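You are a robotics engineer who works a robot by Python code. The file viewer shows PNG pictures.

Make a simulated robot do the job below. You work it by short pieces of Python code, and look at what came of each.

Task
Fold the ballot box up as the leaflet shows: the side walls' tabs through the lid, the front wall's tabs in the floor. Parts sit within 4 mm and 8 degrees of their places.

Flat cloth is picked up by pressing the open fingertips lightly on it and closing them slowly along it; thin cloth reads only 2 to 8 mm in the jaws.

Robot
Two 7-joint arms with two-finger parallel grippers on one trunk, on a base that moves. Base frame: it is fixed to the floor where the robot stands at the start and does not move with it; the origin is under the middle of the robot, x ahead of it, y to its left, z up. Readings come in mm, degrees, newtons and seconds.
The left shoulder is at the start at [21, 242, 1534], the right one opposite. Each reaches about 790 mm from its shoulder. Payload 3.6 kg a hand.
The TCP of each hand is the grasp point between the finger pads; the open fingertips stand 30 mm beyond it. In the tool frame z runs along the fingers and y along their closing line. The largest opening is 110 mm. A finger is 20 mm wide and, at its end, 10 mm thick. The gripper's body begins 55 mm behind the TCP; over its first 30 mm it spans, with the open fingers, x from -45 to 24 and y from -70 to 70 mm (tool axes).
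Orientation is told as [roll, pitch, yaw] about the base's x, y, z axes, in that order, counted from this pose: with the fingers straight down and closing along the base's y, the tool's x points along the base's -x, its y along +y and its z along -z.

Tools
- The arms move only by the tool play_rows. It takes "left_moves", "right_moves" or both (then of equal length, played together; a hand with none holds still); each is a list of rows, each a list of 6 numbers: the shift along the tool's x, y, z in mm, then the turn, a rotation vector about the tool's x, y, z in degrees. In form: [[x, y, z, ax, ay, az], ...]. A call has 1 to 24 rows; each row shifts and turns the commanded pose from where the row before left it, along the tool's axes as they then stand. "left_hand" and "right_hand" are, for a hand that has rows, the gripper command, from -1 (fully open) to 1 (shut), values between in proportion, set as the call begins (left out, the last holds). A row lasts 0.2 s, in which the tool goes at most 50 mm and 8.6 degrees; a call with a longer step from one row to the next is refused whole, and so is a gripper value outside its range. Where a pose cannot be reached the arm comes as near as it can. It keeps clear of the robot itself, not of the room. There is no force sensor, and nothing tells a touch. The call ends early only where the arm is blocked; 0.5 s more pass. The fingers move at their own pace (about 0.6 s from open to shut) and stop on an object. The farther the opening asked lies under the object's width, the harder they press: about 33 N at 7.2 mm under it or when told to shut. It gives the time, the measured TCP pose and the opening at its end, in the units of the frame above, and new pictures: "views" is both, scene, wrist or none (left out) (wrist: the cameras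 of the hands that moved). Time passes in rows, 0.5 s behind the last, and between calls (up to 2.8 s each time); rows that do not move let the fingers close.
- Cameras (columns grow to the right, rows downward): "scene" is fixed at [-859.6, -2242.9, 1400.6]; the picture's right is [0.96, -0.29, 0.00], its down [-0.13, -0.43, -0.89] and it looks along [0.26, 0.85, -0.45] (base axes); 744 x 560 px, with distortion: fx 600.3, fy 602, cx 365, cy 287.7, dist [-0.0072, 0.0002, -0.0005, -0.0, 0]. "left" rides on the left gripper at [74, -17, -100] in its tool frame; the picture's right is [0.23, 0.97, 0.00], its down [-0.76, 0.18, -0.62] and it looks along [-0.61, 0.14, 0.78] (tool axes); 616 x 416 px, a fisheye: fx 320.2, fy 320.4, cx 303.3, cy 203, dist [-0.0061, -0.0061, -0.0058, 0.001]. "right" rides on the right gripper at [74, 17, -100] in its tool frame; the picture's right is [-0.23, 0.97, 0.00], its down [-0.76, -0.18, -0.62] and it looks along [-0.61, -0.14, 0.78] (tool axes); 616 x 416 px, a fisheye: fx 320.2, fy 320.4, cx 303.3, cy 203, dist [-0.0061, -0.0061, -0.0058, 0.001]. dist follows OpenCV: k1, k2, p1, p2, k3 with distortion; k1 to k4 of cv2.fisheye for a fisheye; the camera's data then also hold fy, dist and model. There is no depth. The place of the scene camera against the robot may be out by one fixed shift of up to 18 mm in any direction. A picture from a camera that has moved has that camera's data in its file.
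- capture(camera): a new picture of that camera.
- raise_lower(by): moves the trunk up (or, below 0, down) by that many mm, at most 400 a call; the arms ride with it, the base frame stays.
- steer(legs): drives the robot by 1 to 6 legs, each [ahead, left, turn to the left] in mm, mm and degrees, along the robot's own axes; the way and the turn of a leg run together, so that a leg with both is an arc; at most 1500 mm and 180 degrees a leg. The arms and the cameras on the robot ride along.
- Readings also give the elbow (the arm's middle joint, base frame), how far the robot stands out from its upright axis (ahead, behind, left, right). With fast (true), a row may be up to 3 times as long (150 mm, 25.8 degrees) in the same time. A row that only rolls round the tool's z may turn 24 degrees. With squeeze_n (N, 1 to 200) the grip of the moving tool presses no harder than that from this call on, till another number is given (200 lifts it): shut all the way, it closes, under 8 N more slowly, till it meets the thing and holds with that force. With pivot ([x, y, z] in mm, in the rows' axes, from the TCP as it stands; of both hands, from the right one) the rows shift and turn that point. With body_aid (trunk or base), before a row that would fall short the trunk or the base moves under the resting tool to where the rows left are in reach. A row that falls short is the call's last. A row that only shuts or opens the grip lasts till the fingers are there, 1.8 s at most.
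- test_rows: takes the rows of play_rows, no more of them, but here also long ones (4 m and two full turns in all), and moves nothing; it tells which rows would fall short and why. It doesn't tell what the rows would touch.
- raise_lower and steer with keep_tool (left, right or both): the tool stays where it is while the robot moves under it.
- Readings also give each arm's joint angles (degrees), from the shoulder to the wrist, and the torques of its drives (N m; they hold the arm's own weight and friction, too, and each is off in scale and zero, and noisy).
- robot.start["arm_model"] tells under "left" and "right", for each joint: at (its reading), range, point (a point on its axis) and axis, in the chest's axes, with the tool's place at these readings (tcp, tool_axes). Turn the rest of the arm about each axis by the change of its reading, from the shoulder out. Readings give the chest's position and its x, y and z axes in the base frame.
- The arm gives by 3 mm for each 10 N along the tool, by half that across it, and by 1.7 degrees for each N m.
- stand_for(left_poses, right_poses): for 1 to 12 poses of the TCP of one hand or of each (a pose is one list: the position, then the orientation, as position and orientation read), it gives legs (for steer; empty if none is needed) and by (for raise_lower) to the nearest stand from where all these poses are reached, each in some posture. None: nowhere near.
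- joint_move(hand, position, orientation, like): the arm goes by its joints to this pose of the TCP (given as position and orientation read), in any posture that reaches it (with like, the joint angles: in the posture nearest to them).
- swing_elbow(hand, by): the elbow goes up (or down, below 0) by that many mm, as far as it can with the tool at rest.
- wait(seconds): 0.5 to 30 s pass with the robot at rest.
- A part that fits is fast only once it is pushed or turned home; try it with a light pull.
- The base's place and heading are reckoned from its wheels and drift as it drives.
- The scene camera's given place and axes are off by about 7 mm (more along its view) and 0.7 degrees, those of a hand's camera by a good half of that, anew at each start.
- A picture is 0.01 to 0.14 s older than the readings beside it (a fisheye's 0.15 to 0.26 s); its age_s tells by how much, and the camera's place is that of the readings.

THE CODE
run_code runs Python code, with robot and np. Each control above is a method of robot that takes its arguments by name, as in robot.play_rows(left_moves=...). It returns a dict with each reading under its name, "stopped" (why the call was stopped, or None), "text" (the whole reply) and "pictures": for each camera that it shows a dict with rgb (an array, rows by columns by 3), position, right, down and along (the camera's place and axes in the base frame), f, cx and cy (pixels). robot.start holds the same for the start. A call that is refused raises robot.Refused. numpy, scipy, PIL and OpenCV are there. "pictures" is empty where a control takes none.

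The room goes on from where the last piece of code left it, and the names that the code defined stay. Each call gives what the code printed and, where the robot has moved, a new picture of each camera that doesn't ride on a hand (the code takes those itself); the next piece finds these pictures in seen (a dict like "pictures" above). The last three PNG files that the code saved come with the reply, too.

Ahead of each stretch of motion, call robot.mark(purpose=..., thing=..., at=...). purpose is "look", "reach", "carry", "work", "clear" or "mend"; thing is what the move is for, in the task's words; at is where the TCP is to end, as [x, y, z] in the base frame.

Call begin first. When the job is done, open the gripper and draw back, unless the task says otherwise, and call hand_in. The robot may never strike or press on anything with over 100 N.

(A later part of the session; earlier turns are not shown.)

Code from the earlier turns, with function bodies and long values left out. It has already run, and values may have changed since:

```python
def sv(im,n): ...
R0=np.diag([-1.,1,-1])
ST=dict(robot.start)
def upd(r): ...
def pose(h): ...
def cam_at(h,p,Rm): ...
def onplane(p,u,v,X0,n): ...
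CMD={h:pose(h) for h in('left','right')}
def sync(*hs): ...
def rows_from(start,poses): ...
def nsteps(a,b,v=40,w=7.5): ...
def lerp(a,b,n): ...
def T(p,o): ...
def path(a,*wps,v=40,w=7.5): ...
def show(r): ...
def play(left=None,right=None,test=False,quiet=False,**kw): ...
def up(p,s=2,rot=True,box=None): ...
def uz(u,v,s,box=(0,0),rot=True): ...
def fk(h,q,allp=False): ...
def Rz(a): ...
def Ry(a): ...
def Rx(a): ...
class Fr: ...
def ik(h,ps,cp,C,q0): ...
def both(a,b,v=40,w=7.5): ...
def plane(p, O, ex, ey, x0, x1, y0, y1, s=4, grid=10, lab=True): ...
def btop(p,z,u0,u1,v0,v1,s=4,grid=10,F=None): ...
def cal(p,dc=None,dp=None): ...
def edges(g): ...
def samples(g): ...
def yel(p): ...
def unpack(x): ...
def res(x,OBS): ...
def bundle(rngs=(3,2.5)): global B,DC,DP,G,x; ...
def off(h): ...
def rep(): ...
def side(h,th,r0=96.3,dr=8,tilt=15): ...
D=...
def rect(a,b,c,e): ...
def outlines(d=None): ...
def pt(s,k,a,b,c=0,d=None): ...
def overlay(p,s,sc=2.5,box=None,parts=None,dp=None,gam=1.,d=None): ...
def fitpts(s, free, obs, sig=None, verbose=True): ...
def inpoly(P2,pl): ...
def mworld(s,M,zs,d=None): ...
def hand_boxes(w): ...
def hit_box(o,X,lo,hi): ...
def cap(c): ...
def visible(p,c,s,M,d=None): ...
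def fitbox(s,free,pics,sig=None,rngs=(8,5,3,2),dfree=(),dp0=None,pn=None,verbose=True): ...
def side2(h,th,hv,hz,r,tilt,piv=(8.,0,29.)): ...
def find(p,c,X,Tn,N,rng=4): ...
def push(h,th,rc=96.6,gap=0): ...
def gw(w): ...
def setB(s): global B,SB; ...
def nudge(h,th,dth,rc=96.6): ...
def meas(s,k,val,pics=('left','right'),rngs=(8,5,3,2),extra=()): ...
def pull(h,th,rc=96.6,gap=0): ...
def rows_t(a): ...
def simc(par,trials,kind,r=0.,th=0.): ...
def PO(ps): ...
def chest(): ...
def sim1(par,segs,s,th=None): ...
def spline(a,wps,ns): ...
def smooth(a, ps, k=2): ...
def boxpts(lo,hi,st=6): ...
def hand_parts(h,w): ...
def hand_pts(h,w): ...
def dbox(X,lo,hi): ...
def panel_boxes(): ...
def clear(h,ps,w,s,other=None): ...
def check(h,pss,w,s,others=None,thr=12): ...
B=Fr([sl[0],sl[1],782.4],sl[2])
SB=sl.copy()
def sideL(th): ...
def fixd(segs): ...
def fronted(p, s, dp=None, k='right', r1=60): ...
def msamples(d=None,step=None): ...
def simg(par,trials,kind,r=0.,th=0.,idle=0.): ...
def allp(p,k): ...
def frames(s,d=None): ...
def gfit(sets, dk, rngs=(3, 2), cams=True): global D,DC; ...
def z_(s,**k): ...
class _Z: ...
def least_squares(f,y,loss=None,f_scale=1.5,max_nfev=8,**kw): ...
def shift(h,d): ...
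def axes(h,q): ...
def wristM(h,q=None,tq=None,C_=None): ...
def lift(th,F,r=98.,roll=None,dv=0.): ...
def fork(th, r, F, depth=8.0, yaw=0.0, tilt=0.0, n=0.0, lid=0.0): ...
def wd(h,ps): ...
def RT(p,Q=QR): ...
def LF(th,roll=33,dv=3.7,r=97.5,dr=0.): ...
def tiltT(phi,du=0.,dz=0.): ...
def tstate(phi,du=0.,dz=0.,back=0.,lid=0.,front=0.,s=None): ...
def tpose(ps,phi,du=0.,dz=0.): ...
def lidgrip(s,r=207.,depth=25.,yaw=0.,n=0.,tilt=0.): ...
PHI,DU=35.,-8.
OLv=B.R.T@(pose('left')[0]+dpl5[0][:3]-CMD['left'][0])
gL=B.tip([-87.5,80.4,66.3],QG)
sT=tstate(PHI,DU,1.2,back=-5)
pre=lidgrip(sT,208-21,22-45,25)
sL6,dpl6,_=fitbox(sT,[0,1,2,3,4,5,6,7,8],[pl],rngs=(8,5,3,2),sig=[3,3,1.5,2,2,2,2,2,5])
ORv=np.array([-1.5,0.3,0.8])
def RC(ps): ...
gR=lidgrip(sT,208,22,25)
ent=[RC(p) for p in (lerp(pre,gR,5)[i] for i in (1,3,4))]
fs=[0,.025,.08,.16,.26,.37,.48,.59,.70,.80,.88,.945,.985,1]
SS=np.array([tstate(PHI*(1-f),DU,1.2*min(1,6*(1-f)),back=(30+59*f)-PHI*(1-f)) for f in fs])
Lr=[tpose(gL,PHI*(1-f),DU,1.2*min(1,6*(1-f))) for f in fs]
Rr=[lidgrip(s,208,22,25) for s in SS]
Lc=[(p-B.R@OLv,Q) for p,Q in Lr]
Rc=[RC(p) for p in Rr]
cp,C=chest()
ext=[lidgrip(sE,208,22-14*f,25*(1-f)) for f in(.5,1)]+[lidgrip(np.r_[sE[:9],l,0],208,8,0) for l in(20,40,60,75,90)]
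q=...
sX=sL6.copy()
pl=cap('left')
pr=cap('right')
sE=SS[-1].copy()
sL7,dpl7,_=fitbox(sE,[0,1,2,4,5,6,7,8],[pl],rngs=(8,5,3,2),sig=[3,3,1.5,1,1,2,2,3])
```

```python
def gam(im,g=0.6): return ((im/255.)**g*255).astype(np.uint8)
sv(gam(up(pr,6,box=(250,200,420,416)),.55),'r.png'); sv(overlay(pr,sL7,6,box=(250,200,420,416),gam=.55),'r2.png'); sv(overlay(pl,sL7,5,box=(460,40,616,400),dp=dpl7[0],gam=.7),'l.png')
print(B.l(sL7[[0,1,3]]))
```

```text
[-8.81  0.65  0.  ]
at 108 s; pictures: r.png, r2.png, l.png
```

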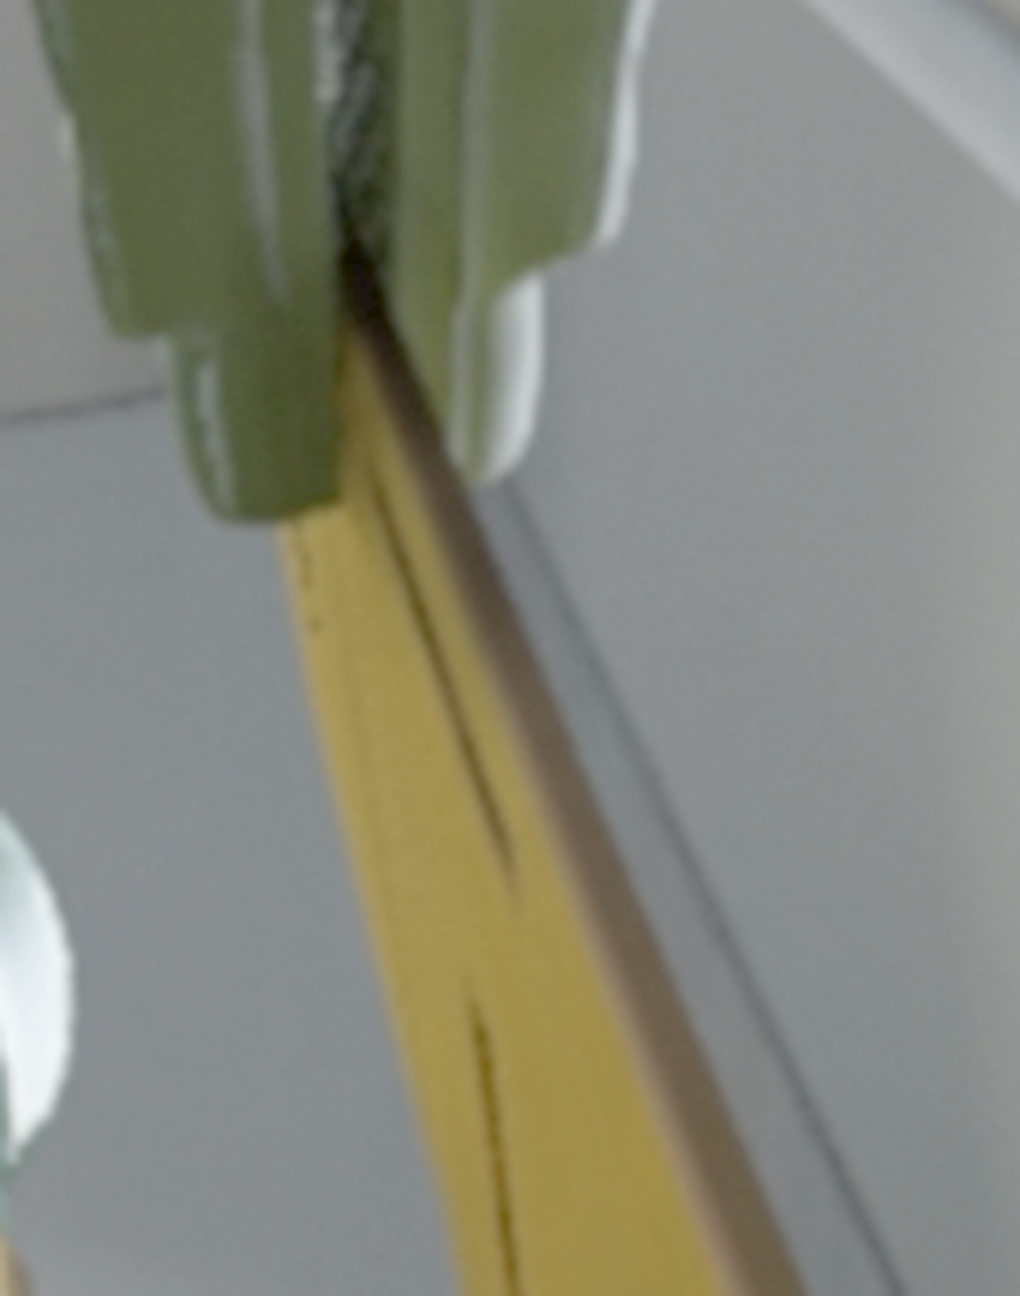

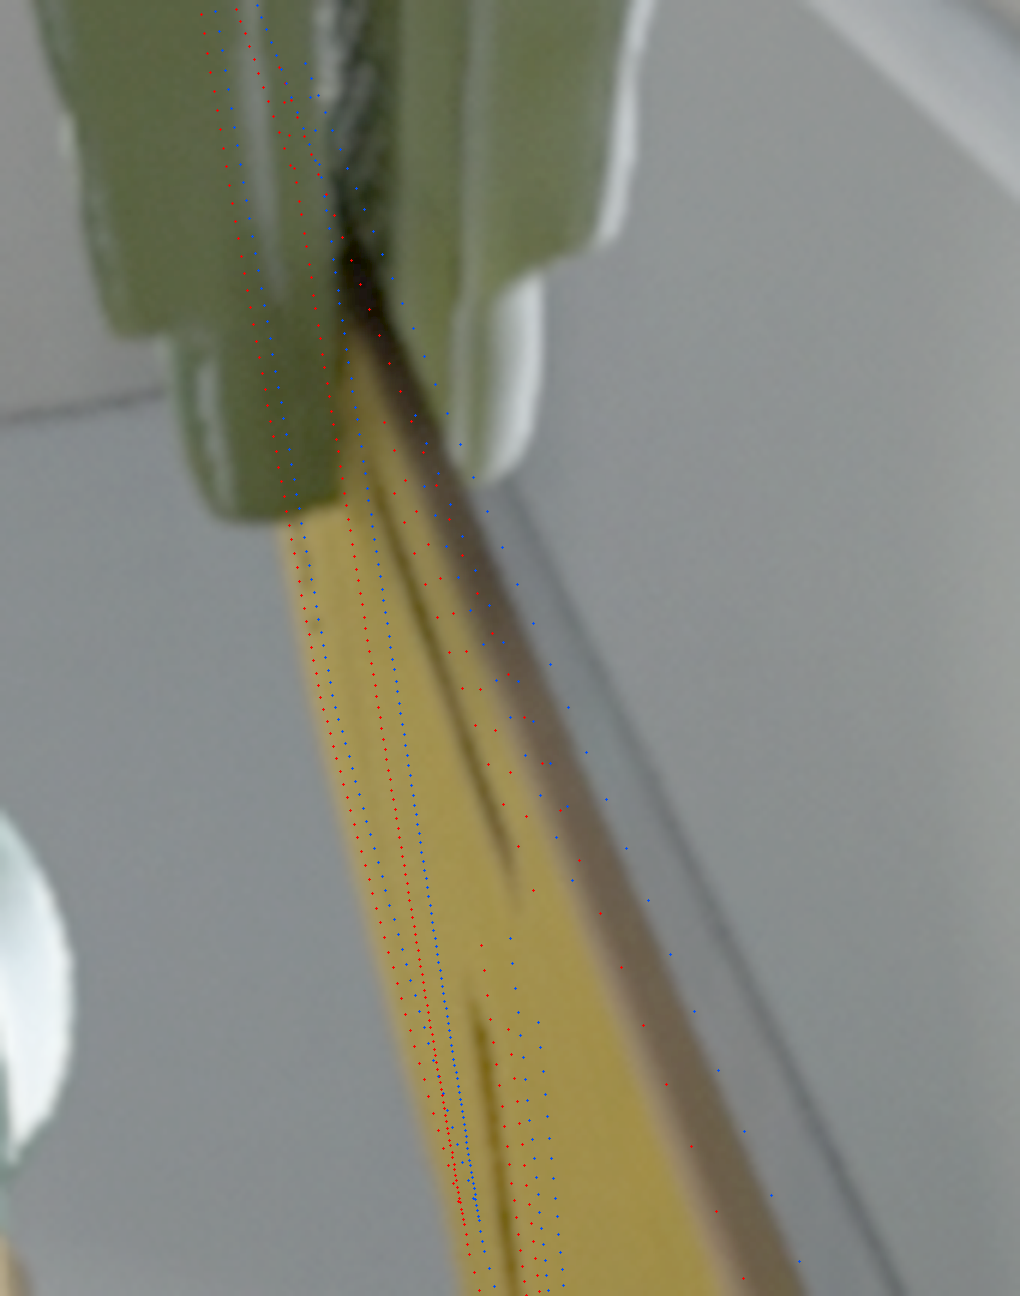

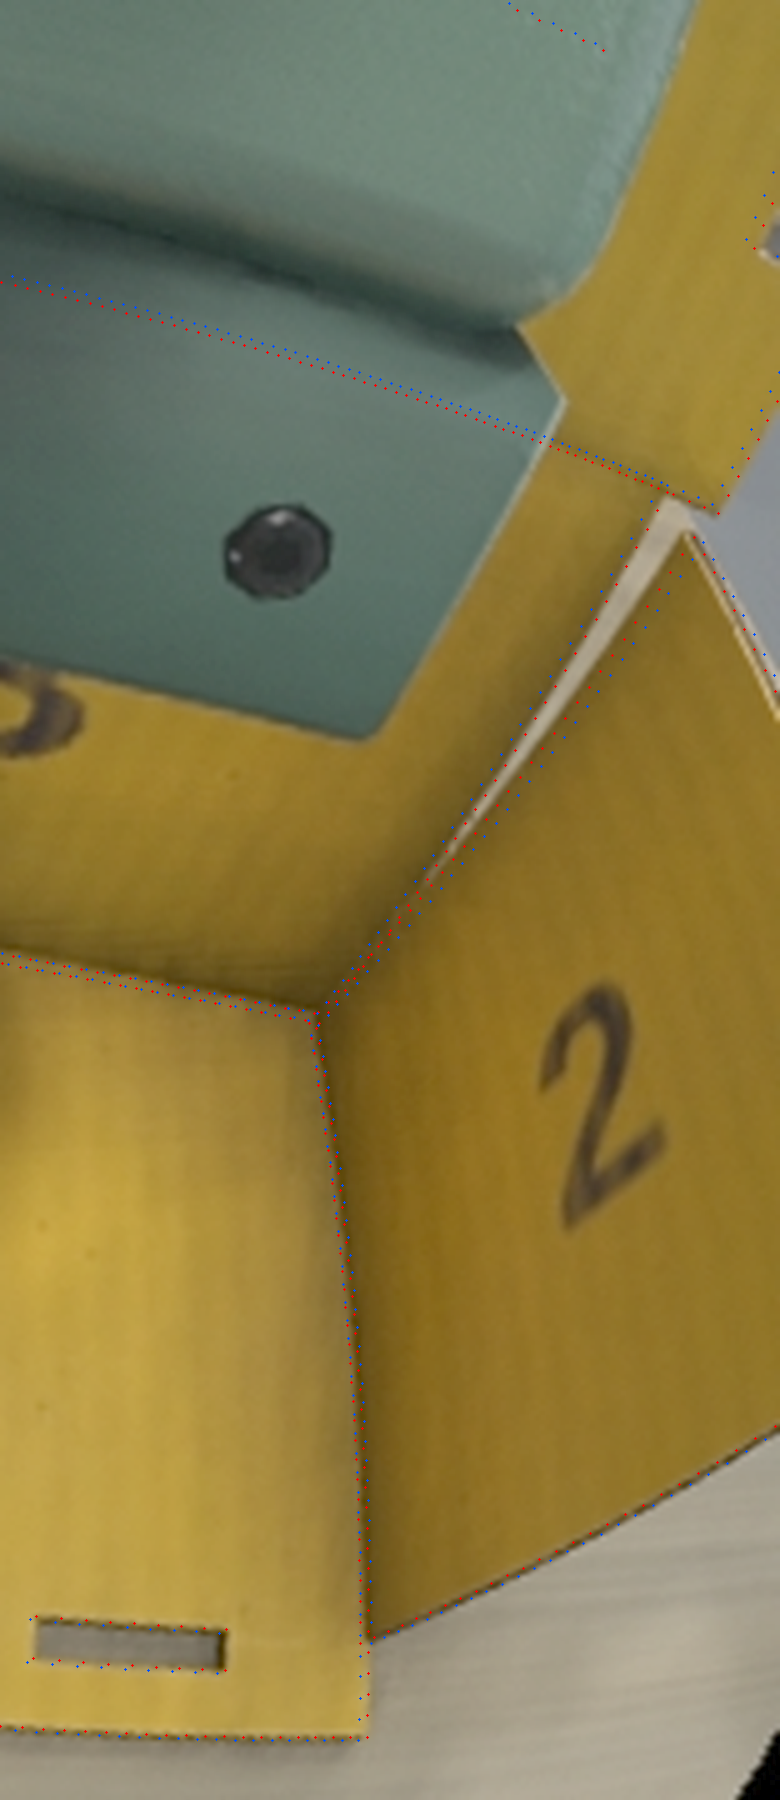

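```python
sE=SS[-1].copy()
rs=[CMD['right']]+[RC(lidgrip(sE,208,22-13.7*f,25*(1-f),n=n)) for f,n in((1/3,1.),(2/3,1.5),(1,1.5))]
play(None,rs,test=True)
robot.mark(purpose='reach',thing='lid overhang',at=rs[-1][0].round().tolist())
r=play(None,rs,quiet=True,right_hand=gw(8.5)); rep(); print(ST['t'])
pl=cap('left'); pr=cap('right')
sX=sL7.copy(); sX[[0,1]]=B.w([-8.8,2,0])[:2]; sX[4:6]=0; sX[2]=6.2; sX[7]=87.3
sv(gam(up(pr,3),.55),'r.png'); sv(overlay(pr,sX,6,box=(250,200,420,416),gam=.55),'r2.png'); sv(overlay(pl,sX,2),'l.png')
```

```text
every row is in reach
  left tip [-94.73  81.62  65.5 ] [-0.3   0.   -0.11] cmd [-94.44  80.58  66.97] [ 0.  0. -0.] w 1.7 tq [12.95, 0.1, 6.96, 0.98, -0.1, -0.05, 0.03]
  right tip [ -4.1  -84.65 206.37] [ 97.1  -88.9   -7.31] cmd [ -4.37 -83.51 206.14] [ 90. -89.   0.] w 8.9 tq [11.41, 2.25, 2.69, 4.97, 1.07, 0.6, 0.06]
109.1
at 109 s; pictures: scene, r.png, r2.png, l.png
```

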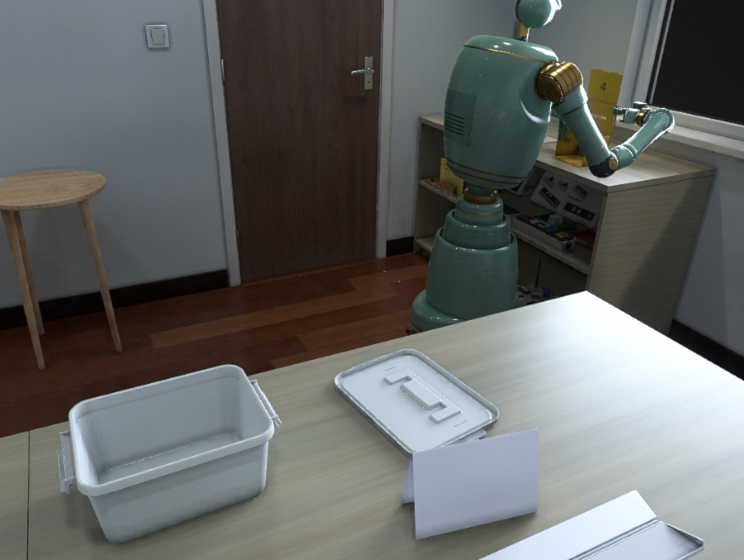

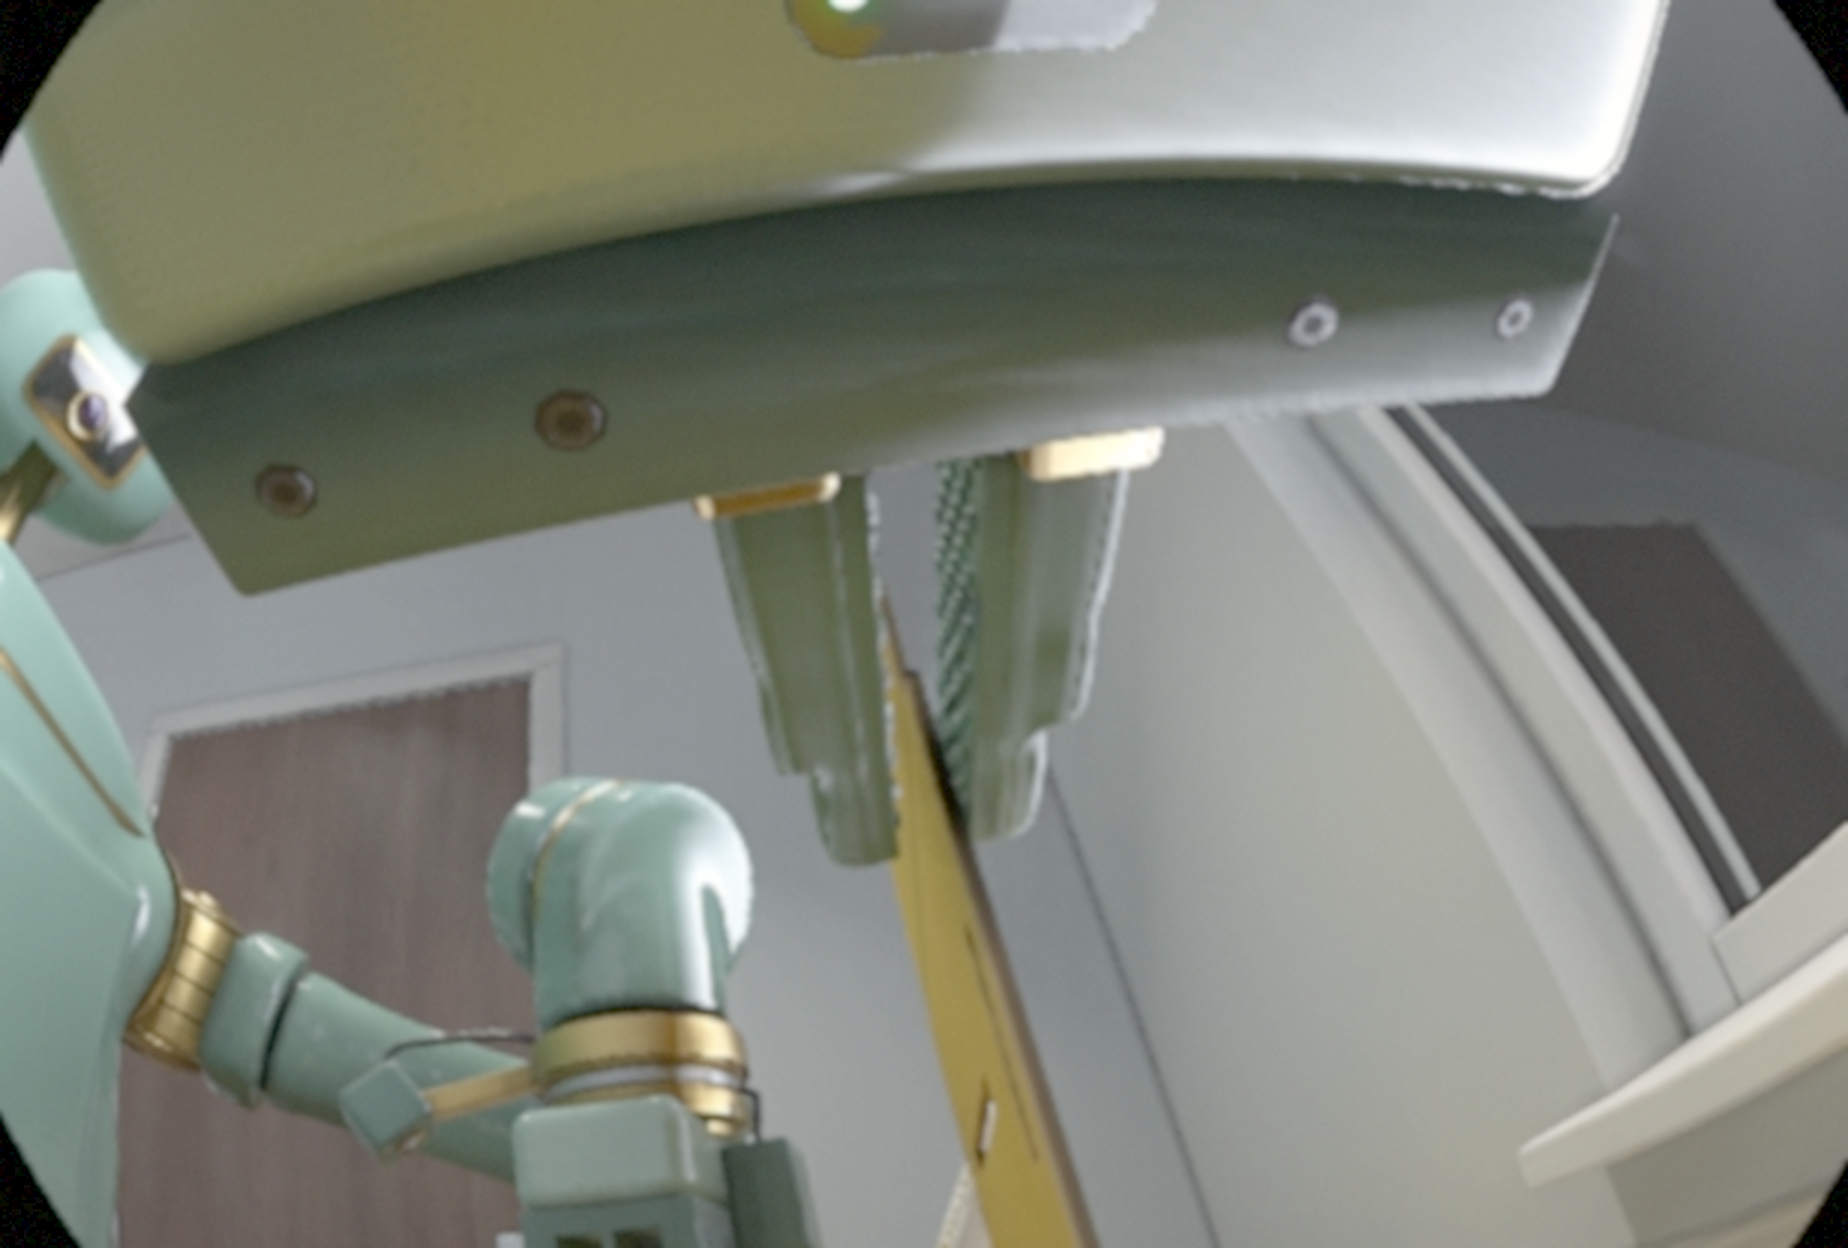

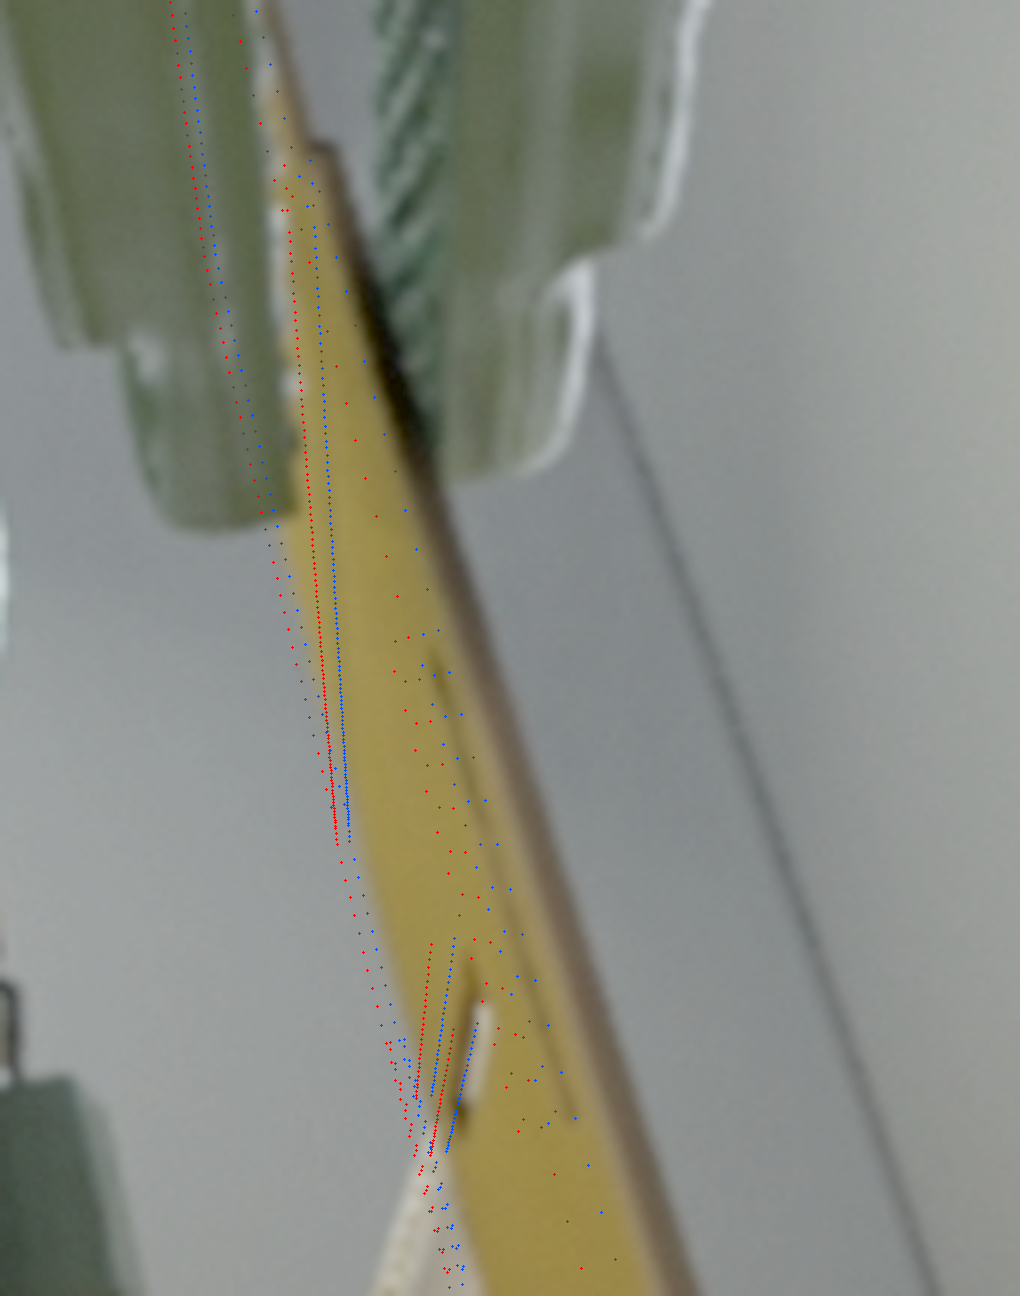

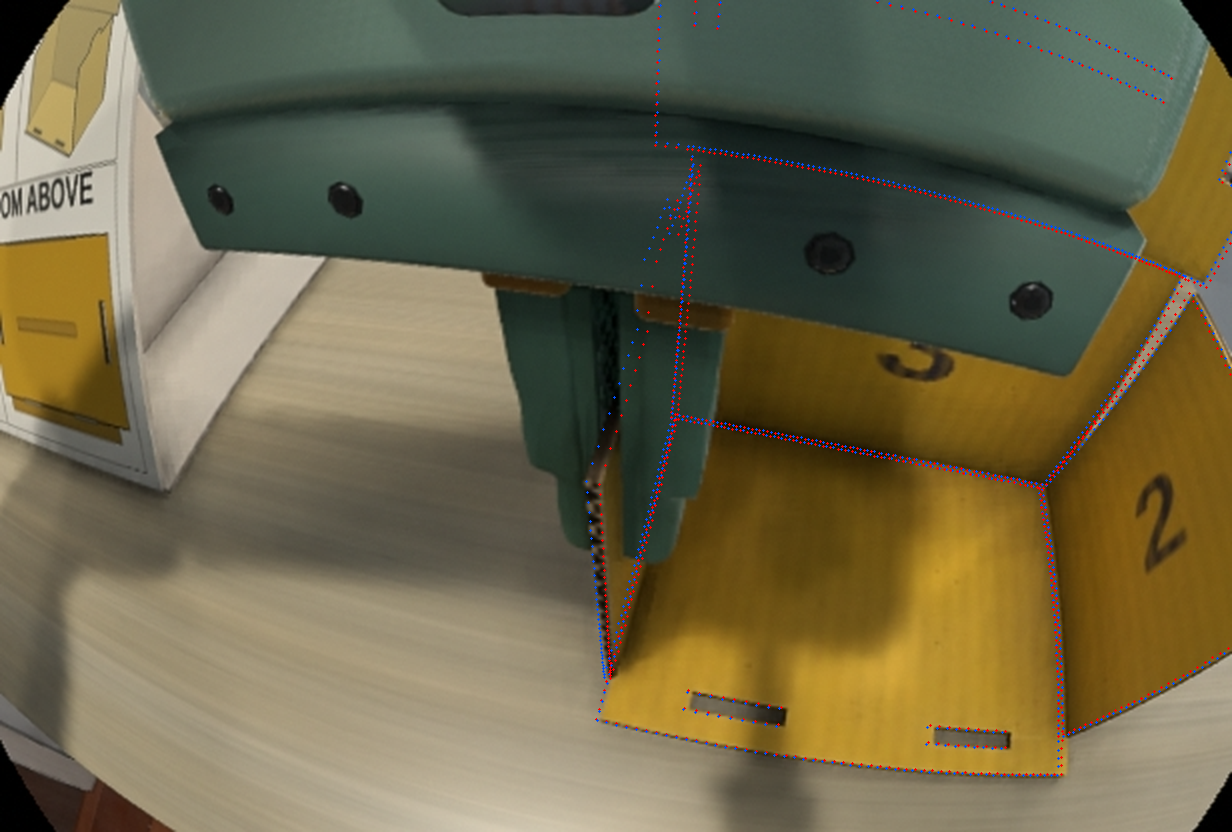

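```python
sL8,dpl8,_=fitbox(sX,[0,1,2,6],[pl],rngs=(4,3,2),sig=[3,3,1.5,1]); print(B.l(sL8[[0,1,3]]))
bx=(250,200,420,416); al,ll=D['al'],D['ll']; vs=-D['a']+D['sw']/2
def O_(u,v,part,l): return (pr,np.array(uz(u,v,6,bx)),part,l)
obs=[O_(310,146,'lid',(ll,-al,1.05)),O_(333,143,'lid',(ll,-al,-1.05)),O_(430,652,'lid',(72.2,vs,1.05)),O_(571,1122,'lid',(36.2,vs,1.05)),O_(468,955,'lid',(58.2,-45,1.05)),O_(462,1135,'lid',(58.2,45,1.05))]
for sub in(obs[:4],obs[:5]):
    t=fitpts(sX,[0,1,3,8,9],sub,sig=[2,5,1.5,3,5]); o,Rl=frames(t)['lid']; p_,Q_=pose('right'); tip=Rl.T@(p_+30*Q_[:,2]-o); print('tip in lid',tip,'depth',tip[1]+al)
sv(overlay(pr,t,6,box=bx,gam=.55),'r2.png')
```

```text
state [ 723.72 -228.84    5.98  782.4     0.      0.     90.09   87.3    89.
    0.      0.  ] sd [1.2  1.28 0.38 0.27] med 0.24 {}
   left dp [ 0.05  0.16 -0.62  0.4   0.11  0.05] {'floor': 93, 'left': 28, 'right': 30, 'back': 0, 'lid': 0, 'front': 0}
[-9.21  1.03  0.  ]
fit [ 724.61 -230.08    6.2   782.09    0.      0.     90.27   87.3    87.14
    2.97    0.  ] res [ 0.3 -0.1 -0.3  0.3 -0.1 -0.7  0.2  0.4]
tip in lid [ 94.08 -84.31   0.67] depth 7.192544358599918
fit [ 724.6  -230.39    6.2   781.82    0.      0.     90.27   87.3    87.13
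    3.      0.  ] res [ 0.3 -0.2 -0.3  0.3 -0.2 -1.   0.1 -0.1  0.3  3.1]
tip in lid [ 94.35 -84.01   0.63] depth 7.494409088844094
at 109 s; pictures: r2.png
```

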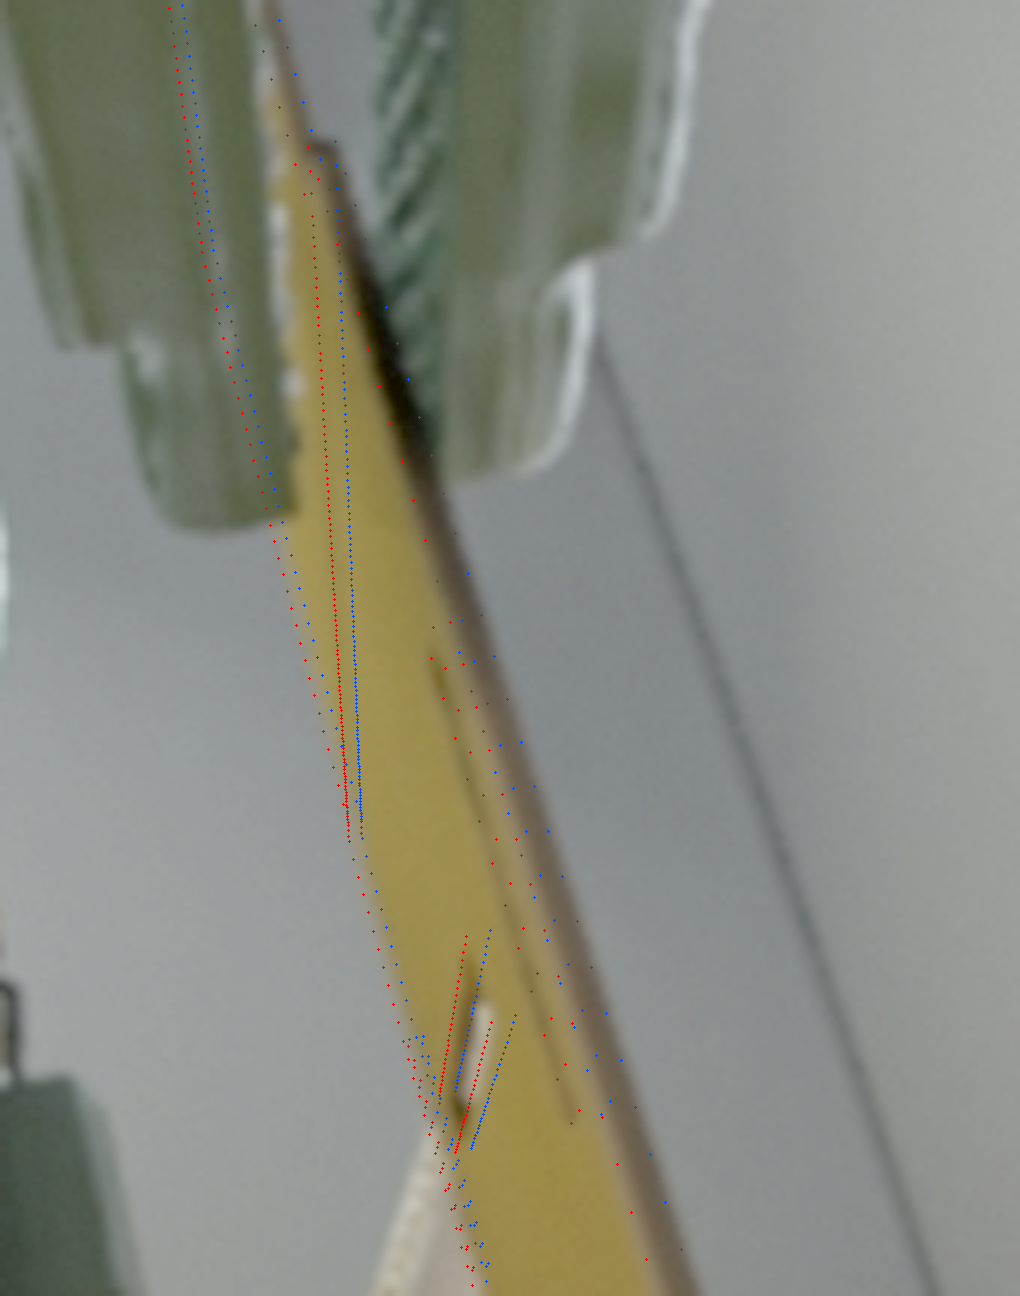

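```python
p_,Q_=CMD['right']; tip=p_+30*Q_[:,2]+B.R@[-1.5,0.9,0]; Qn=Rz(-0.3)@Q_
a=(tip-30*Qn[:,2],Qn)
robot.mark(purpose='reach',thing='lid overhang',at=a[0].round().tolist())
r=play(None,[a],quiet=True)
r=play(None,[a,(a[0]-[0,0,1.5],a[1])],quiet=True,right_hand=1); rep(); print(ST['t'],wristM('left'),wristM('right'))
pl=cap('left'); pr=cap('right')
sX=sL8.copy(); sX[8]=89
sL9,dpl9,_=fitbox(sX,[0,1,2,6],[pl],rngs=(4,3,2),sig=[3,3,1.5,1])
sv(overlay(pr,sL9,6,box=bx,gam=.55),'r2.png'); sv(overlay(pl,sL9,5,box=(460,40,616,400),dp=dpl9[0],gam=.7),'l.png')
```

```text
left tip [-94.87  81.89  65.4 ] [ 0.    0.1  -0.11] cmd [-94.44  80.58  66.97] [ 0.  0. -0.] w 1.7 tq [13.48, -0.59, 6.92, 1.25, -0.43, 0.0, 0.07]
  right tip [ -6.63 -82.14 206.02] [114.4  -89.   -24.61] cmd [ -5.87 -82.61 204.64] [ 90.  -89.   -0.3] w 1.9 tq [10.68, 1.41, 1.94, 4.54, 0.79, 0.42, 0.13]
110.5 [-0.25 -0.47  0.07] [0.69 0.12 0.36]
state [ 724.42 -227.73    6.15  782.4     0.      0.     90.27   87.3    89.
    0.      0.  ] sd [1.2  1.28 0.38 0.26] med 0.28 {}
   left dp [-0.11 -0.17  0.11  0.31 -0.13 -0.06] {'floor': 93, 'left': 27, 'right': 27, 'back': 0, 'lid': 0, 'front': 0}
at 111 s; pictures: scene, r2.png, l.png
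```

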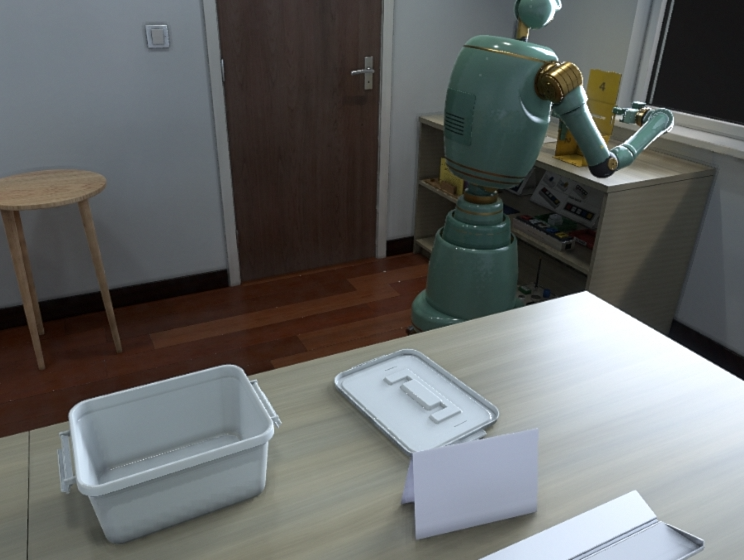

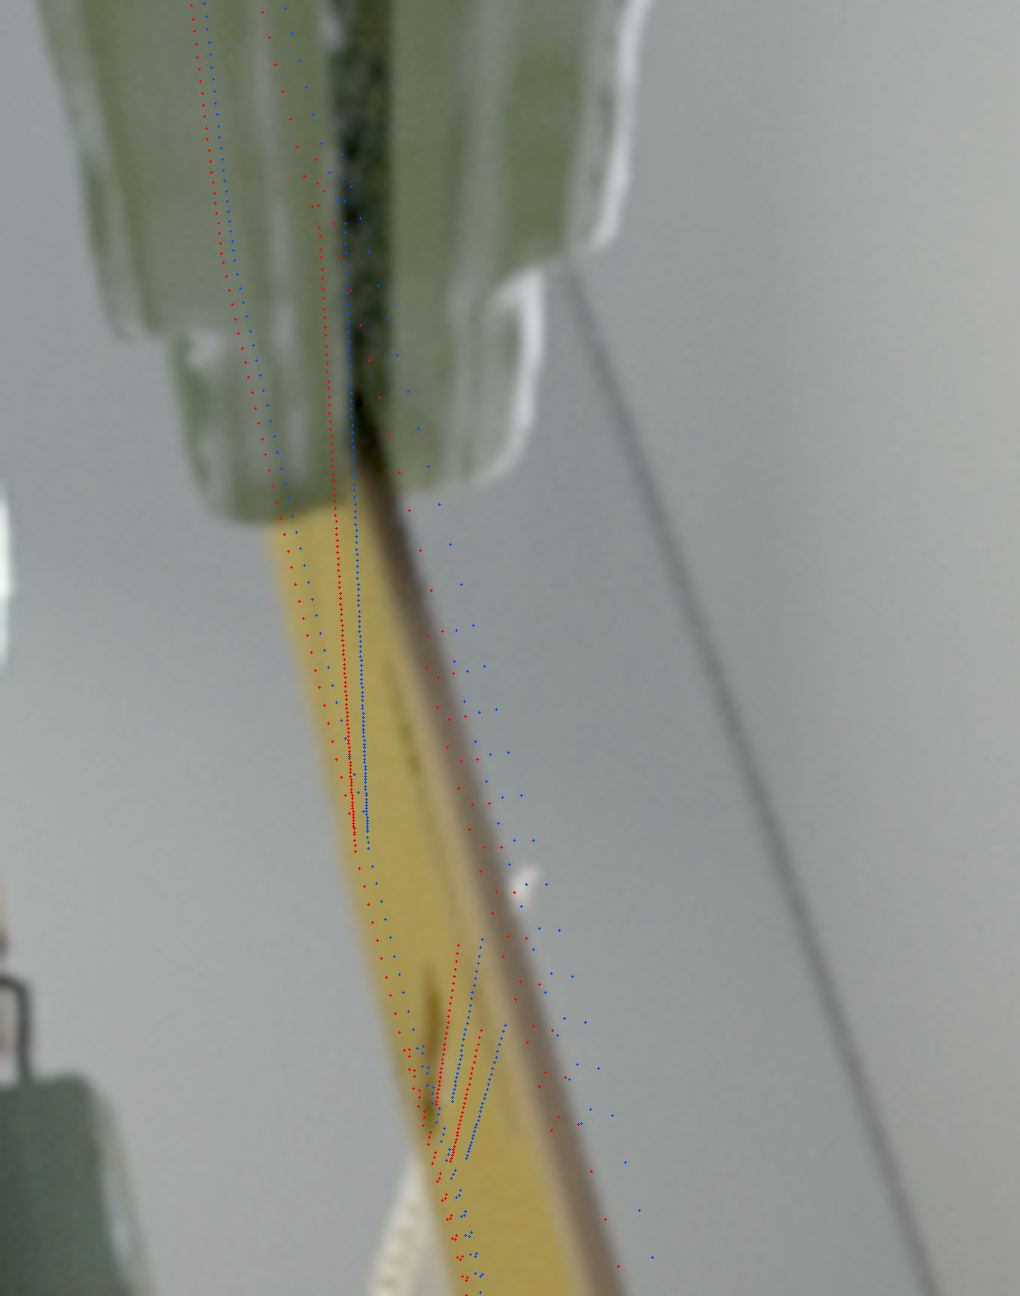

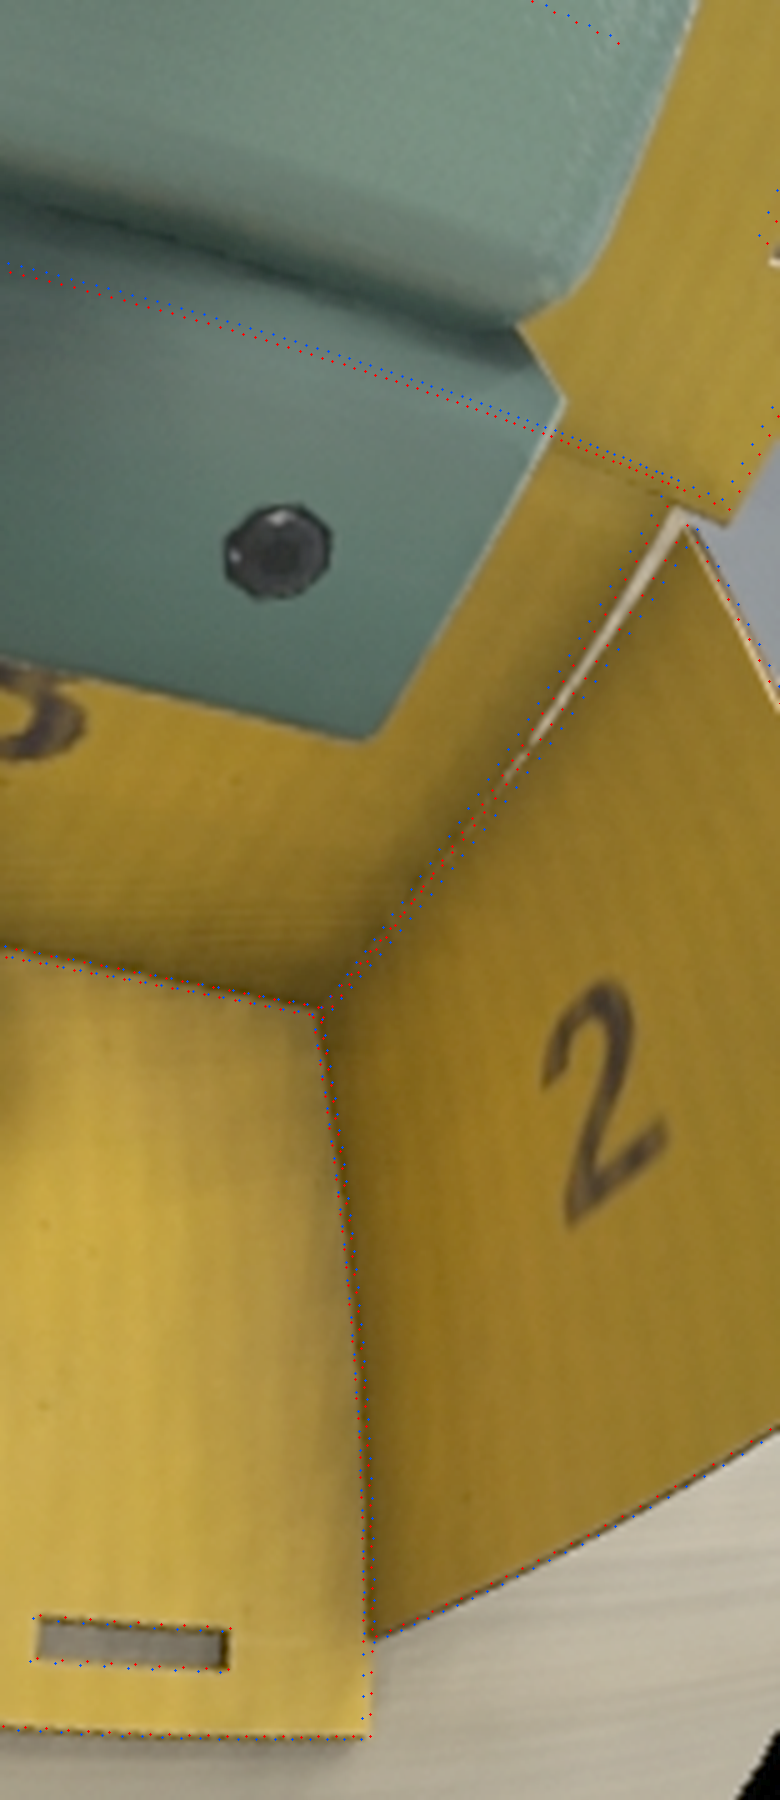

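```python
sC=sL9.copy(); sC[:3]=724.1,-228.3,6.1; sC[8]=90; setB(sC); rep()
OLv=np.array([-.8,0.5,-1.0])
def LC(ps): return (ps[0]-B.R@OLv,ps[1])
t0_=B.inv(CMD['left'])[0]+OLv
wp=[B.tip(t0_,R0),B.tip([-92,76,84],Ry(-1)@R0),B.tip([-99,58,114],Ry(-3)@R0),B.tip([-101,24,127],Ry(-4)@R0),B.tip([-100,-14,128],Ry(-4)@R0),B.tip([-96,-39,121],Ry(-2)@R0),B.tip([-92,-43,104],Ry(-.5)@R0),B.tip([-90,-41,92],R0)]
check('left',spline(wp[0],wp[1:],[3]*7),100,SB,('right',[pose('right')],2),thr=9)
la=[LC(p) for p in wp]; la[0]=CMD['left']; ra=[shift('right',[0,0,-0.7])]
play(la,ra,test=True)
```

```text
left tip [-86.67  79.76  65.4 ] [0.  0.1 0.3] cmd [-86.23  78.45  66.97] [0.   0.   0.41] w 1.7 tq [13.48, -0.59, 6.92, 1.25, -0.43, 0.0, 0.07]
  right tip [  2.74 -83.65 206.02] [114.4 -89.  -24.2] cmd [  3.5  -84.1  204.64] [ 90.   -89.     0.11] w 1.9 tq [10.68, 1.41, 1.94, 4.54, 0.79, 0.42, 0.13]
left 15 [-95. -40. 115.] {'right': (7.2, 'f-')}
left 16 [-93. -42. 110.] {'right': (5.7, 'f-')}
left 17 [-92. -43. 104.] {'right': (7.0, 'f-')}
left 18 [-91. -42. 100.] {'right': (6.3, 'f-')}
left 19 [-91. -42.  96.] {'right': (5.7, 'f-')}
left 20 [-90. -41.  92.] {'right': (5.0, 'f-')}
every row is in reach
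at 111 s; pictures: scene
```

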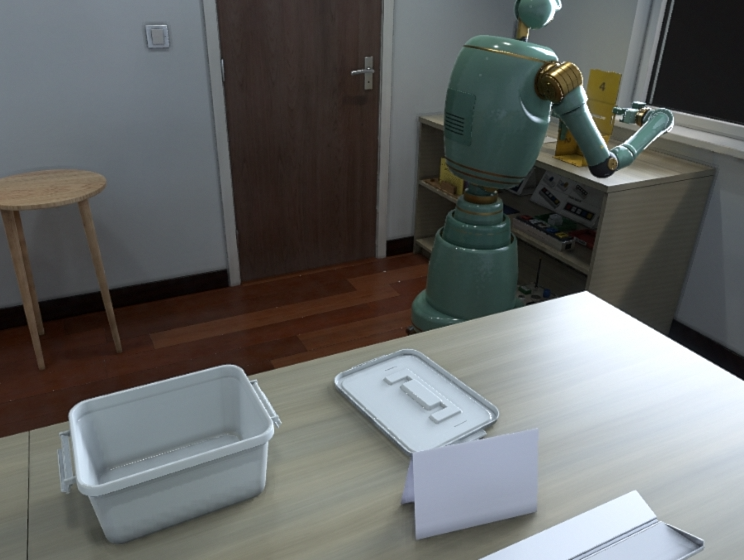

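```python
wp[5]=B.tip([-96,-41,123],Ry(-2)@R0); wp[4]=B.tip([-100,-16,128],Ry(-4)@R0)
la=[LC(p) for p in wp]; la[0]=CMD['left']
robot.mark(purpose='reach',thing='right side wall',at=la[-1][0].round().tolist())
r=play(la,ra,quiet=True,left_hand=gw(100)); rep(); print(ST['t'],wristM('left'),wristM('right'))
pl=cap('left'); pr=cap('right')
s10,dp10,_=fitbox(SB,[0,1,2,6,7,8],[pl],rngs=(6,4,3,2),sig=[3,3,1.5,2,2,2])
sv(overlay(pl,s10,3,dp=dp10[0],gam=.7),'l.png')
```

```text
left tip [-88.82 -39.15  89.  ] [0.1 0.3 0.1] cmd [-89.2 -41.5  93. ] [0. 0. 0.] w 99.7 tq [13.28, -1.17, 7.72, 1.32, -0.06, 0.09, -0.07]
  right tip [  2.15 -82.57 205.03] [111.4 -88.8 -21.4] cmd [  3.5  -84.1  203.94] [ 90.   -89.     0.11] w 1.9 tq [11.19, 2.06, 2.05, 4.45, 0.53, 0.25, -0.03]
113.3 [-0.26 -0.08 -0.07] [ 0.49 -0.03  0.23]
state [ 727.01 -227.6     6.01  782.4     0.      0.     90.26   87.7    90.
    0.      0.  ] sd [1.32 2.17 0.4  1.21 1.14 2.  ] med 0.09 {}
   left dp [-0.34 -0.11 -0.04  0.01  0.02  0.02] {'floor': 20, 'left': 6, 'right': 7, 'back': 0, 'lid': 0, 'front': 0}
at 113 s; pictures: scene, l.png
```

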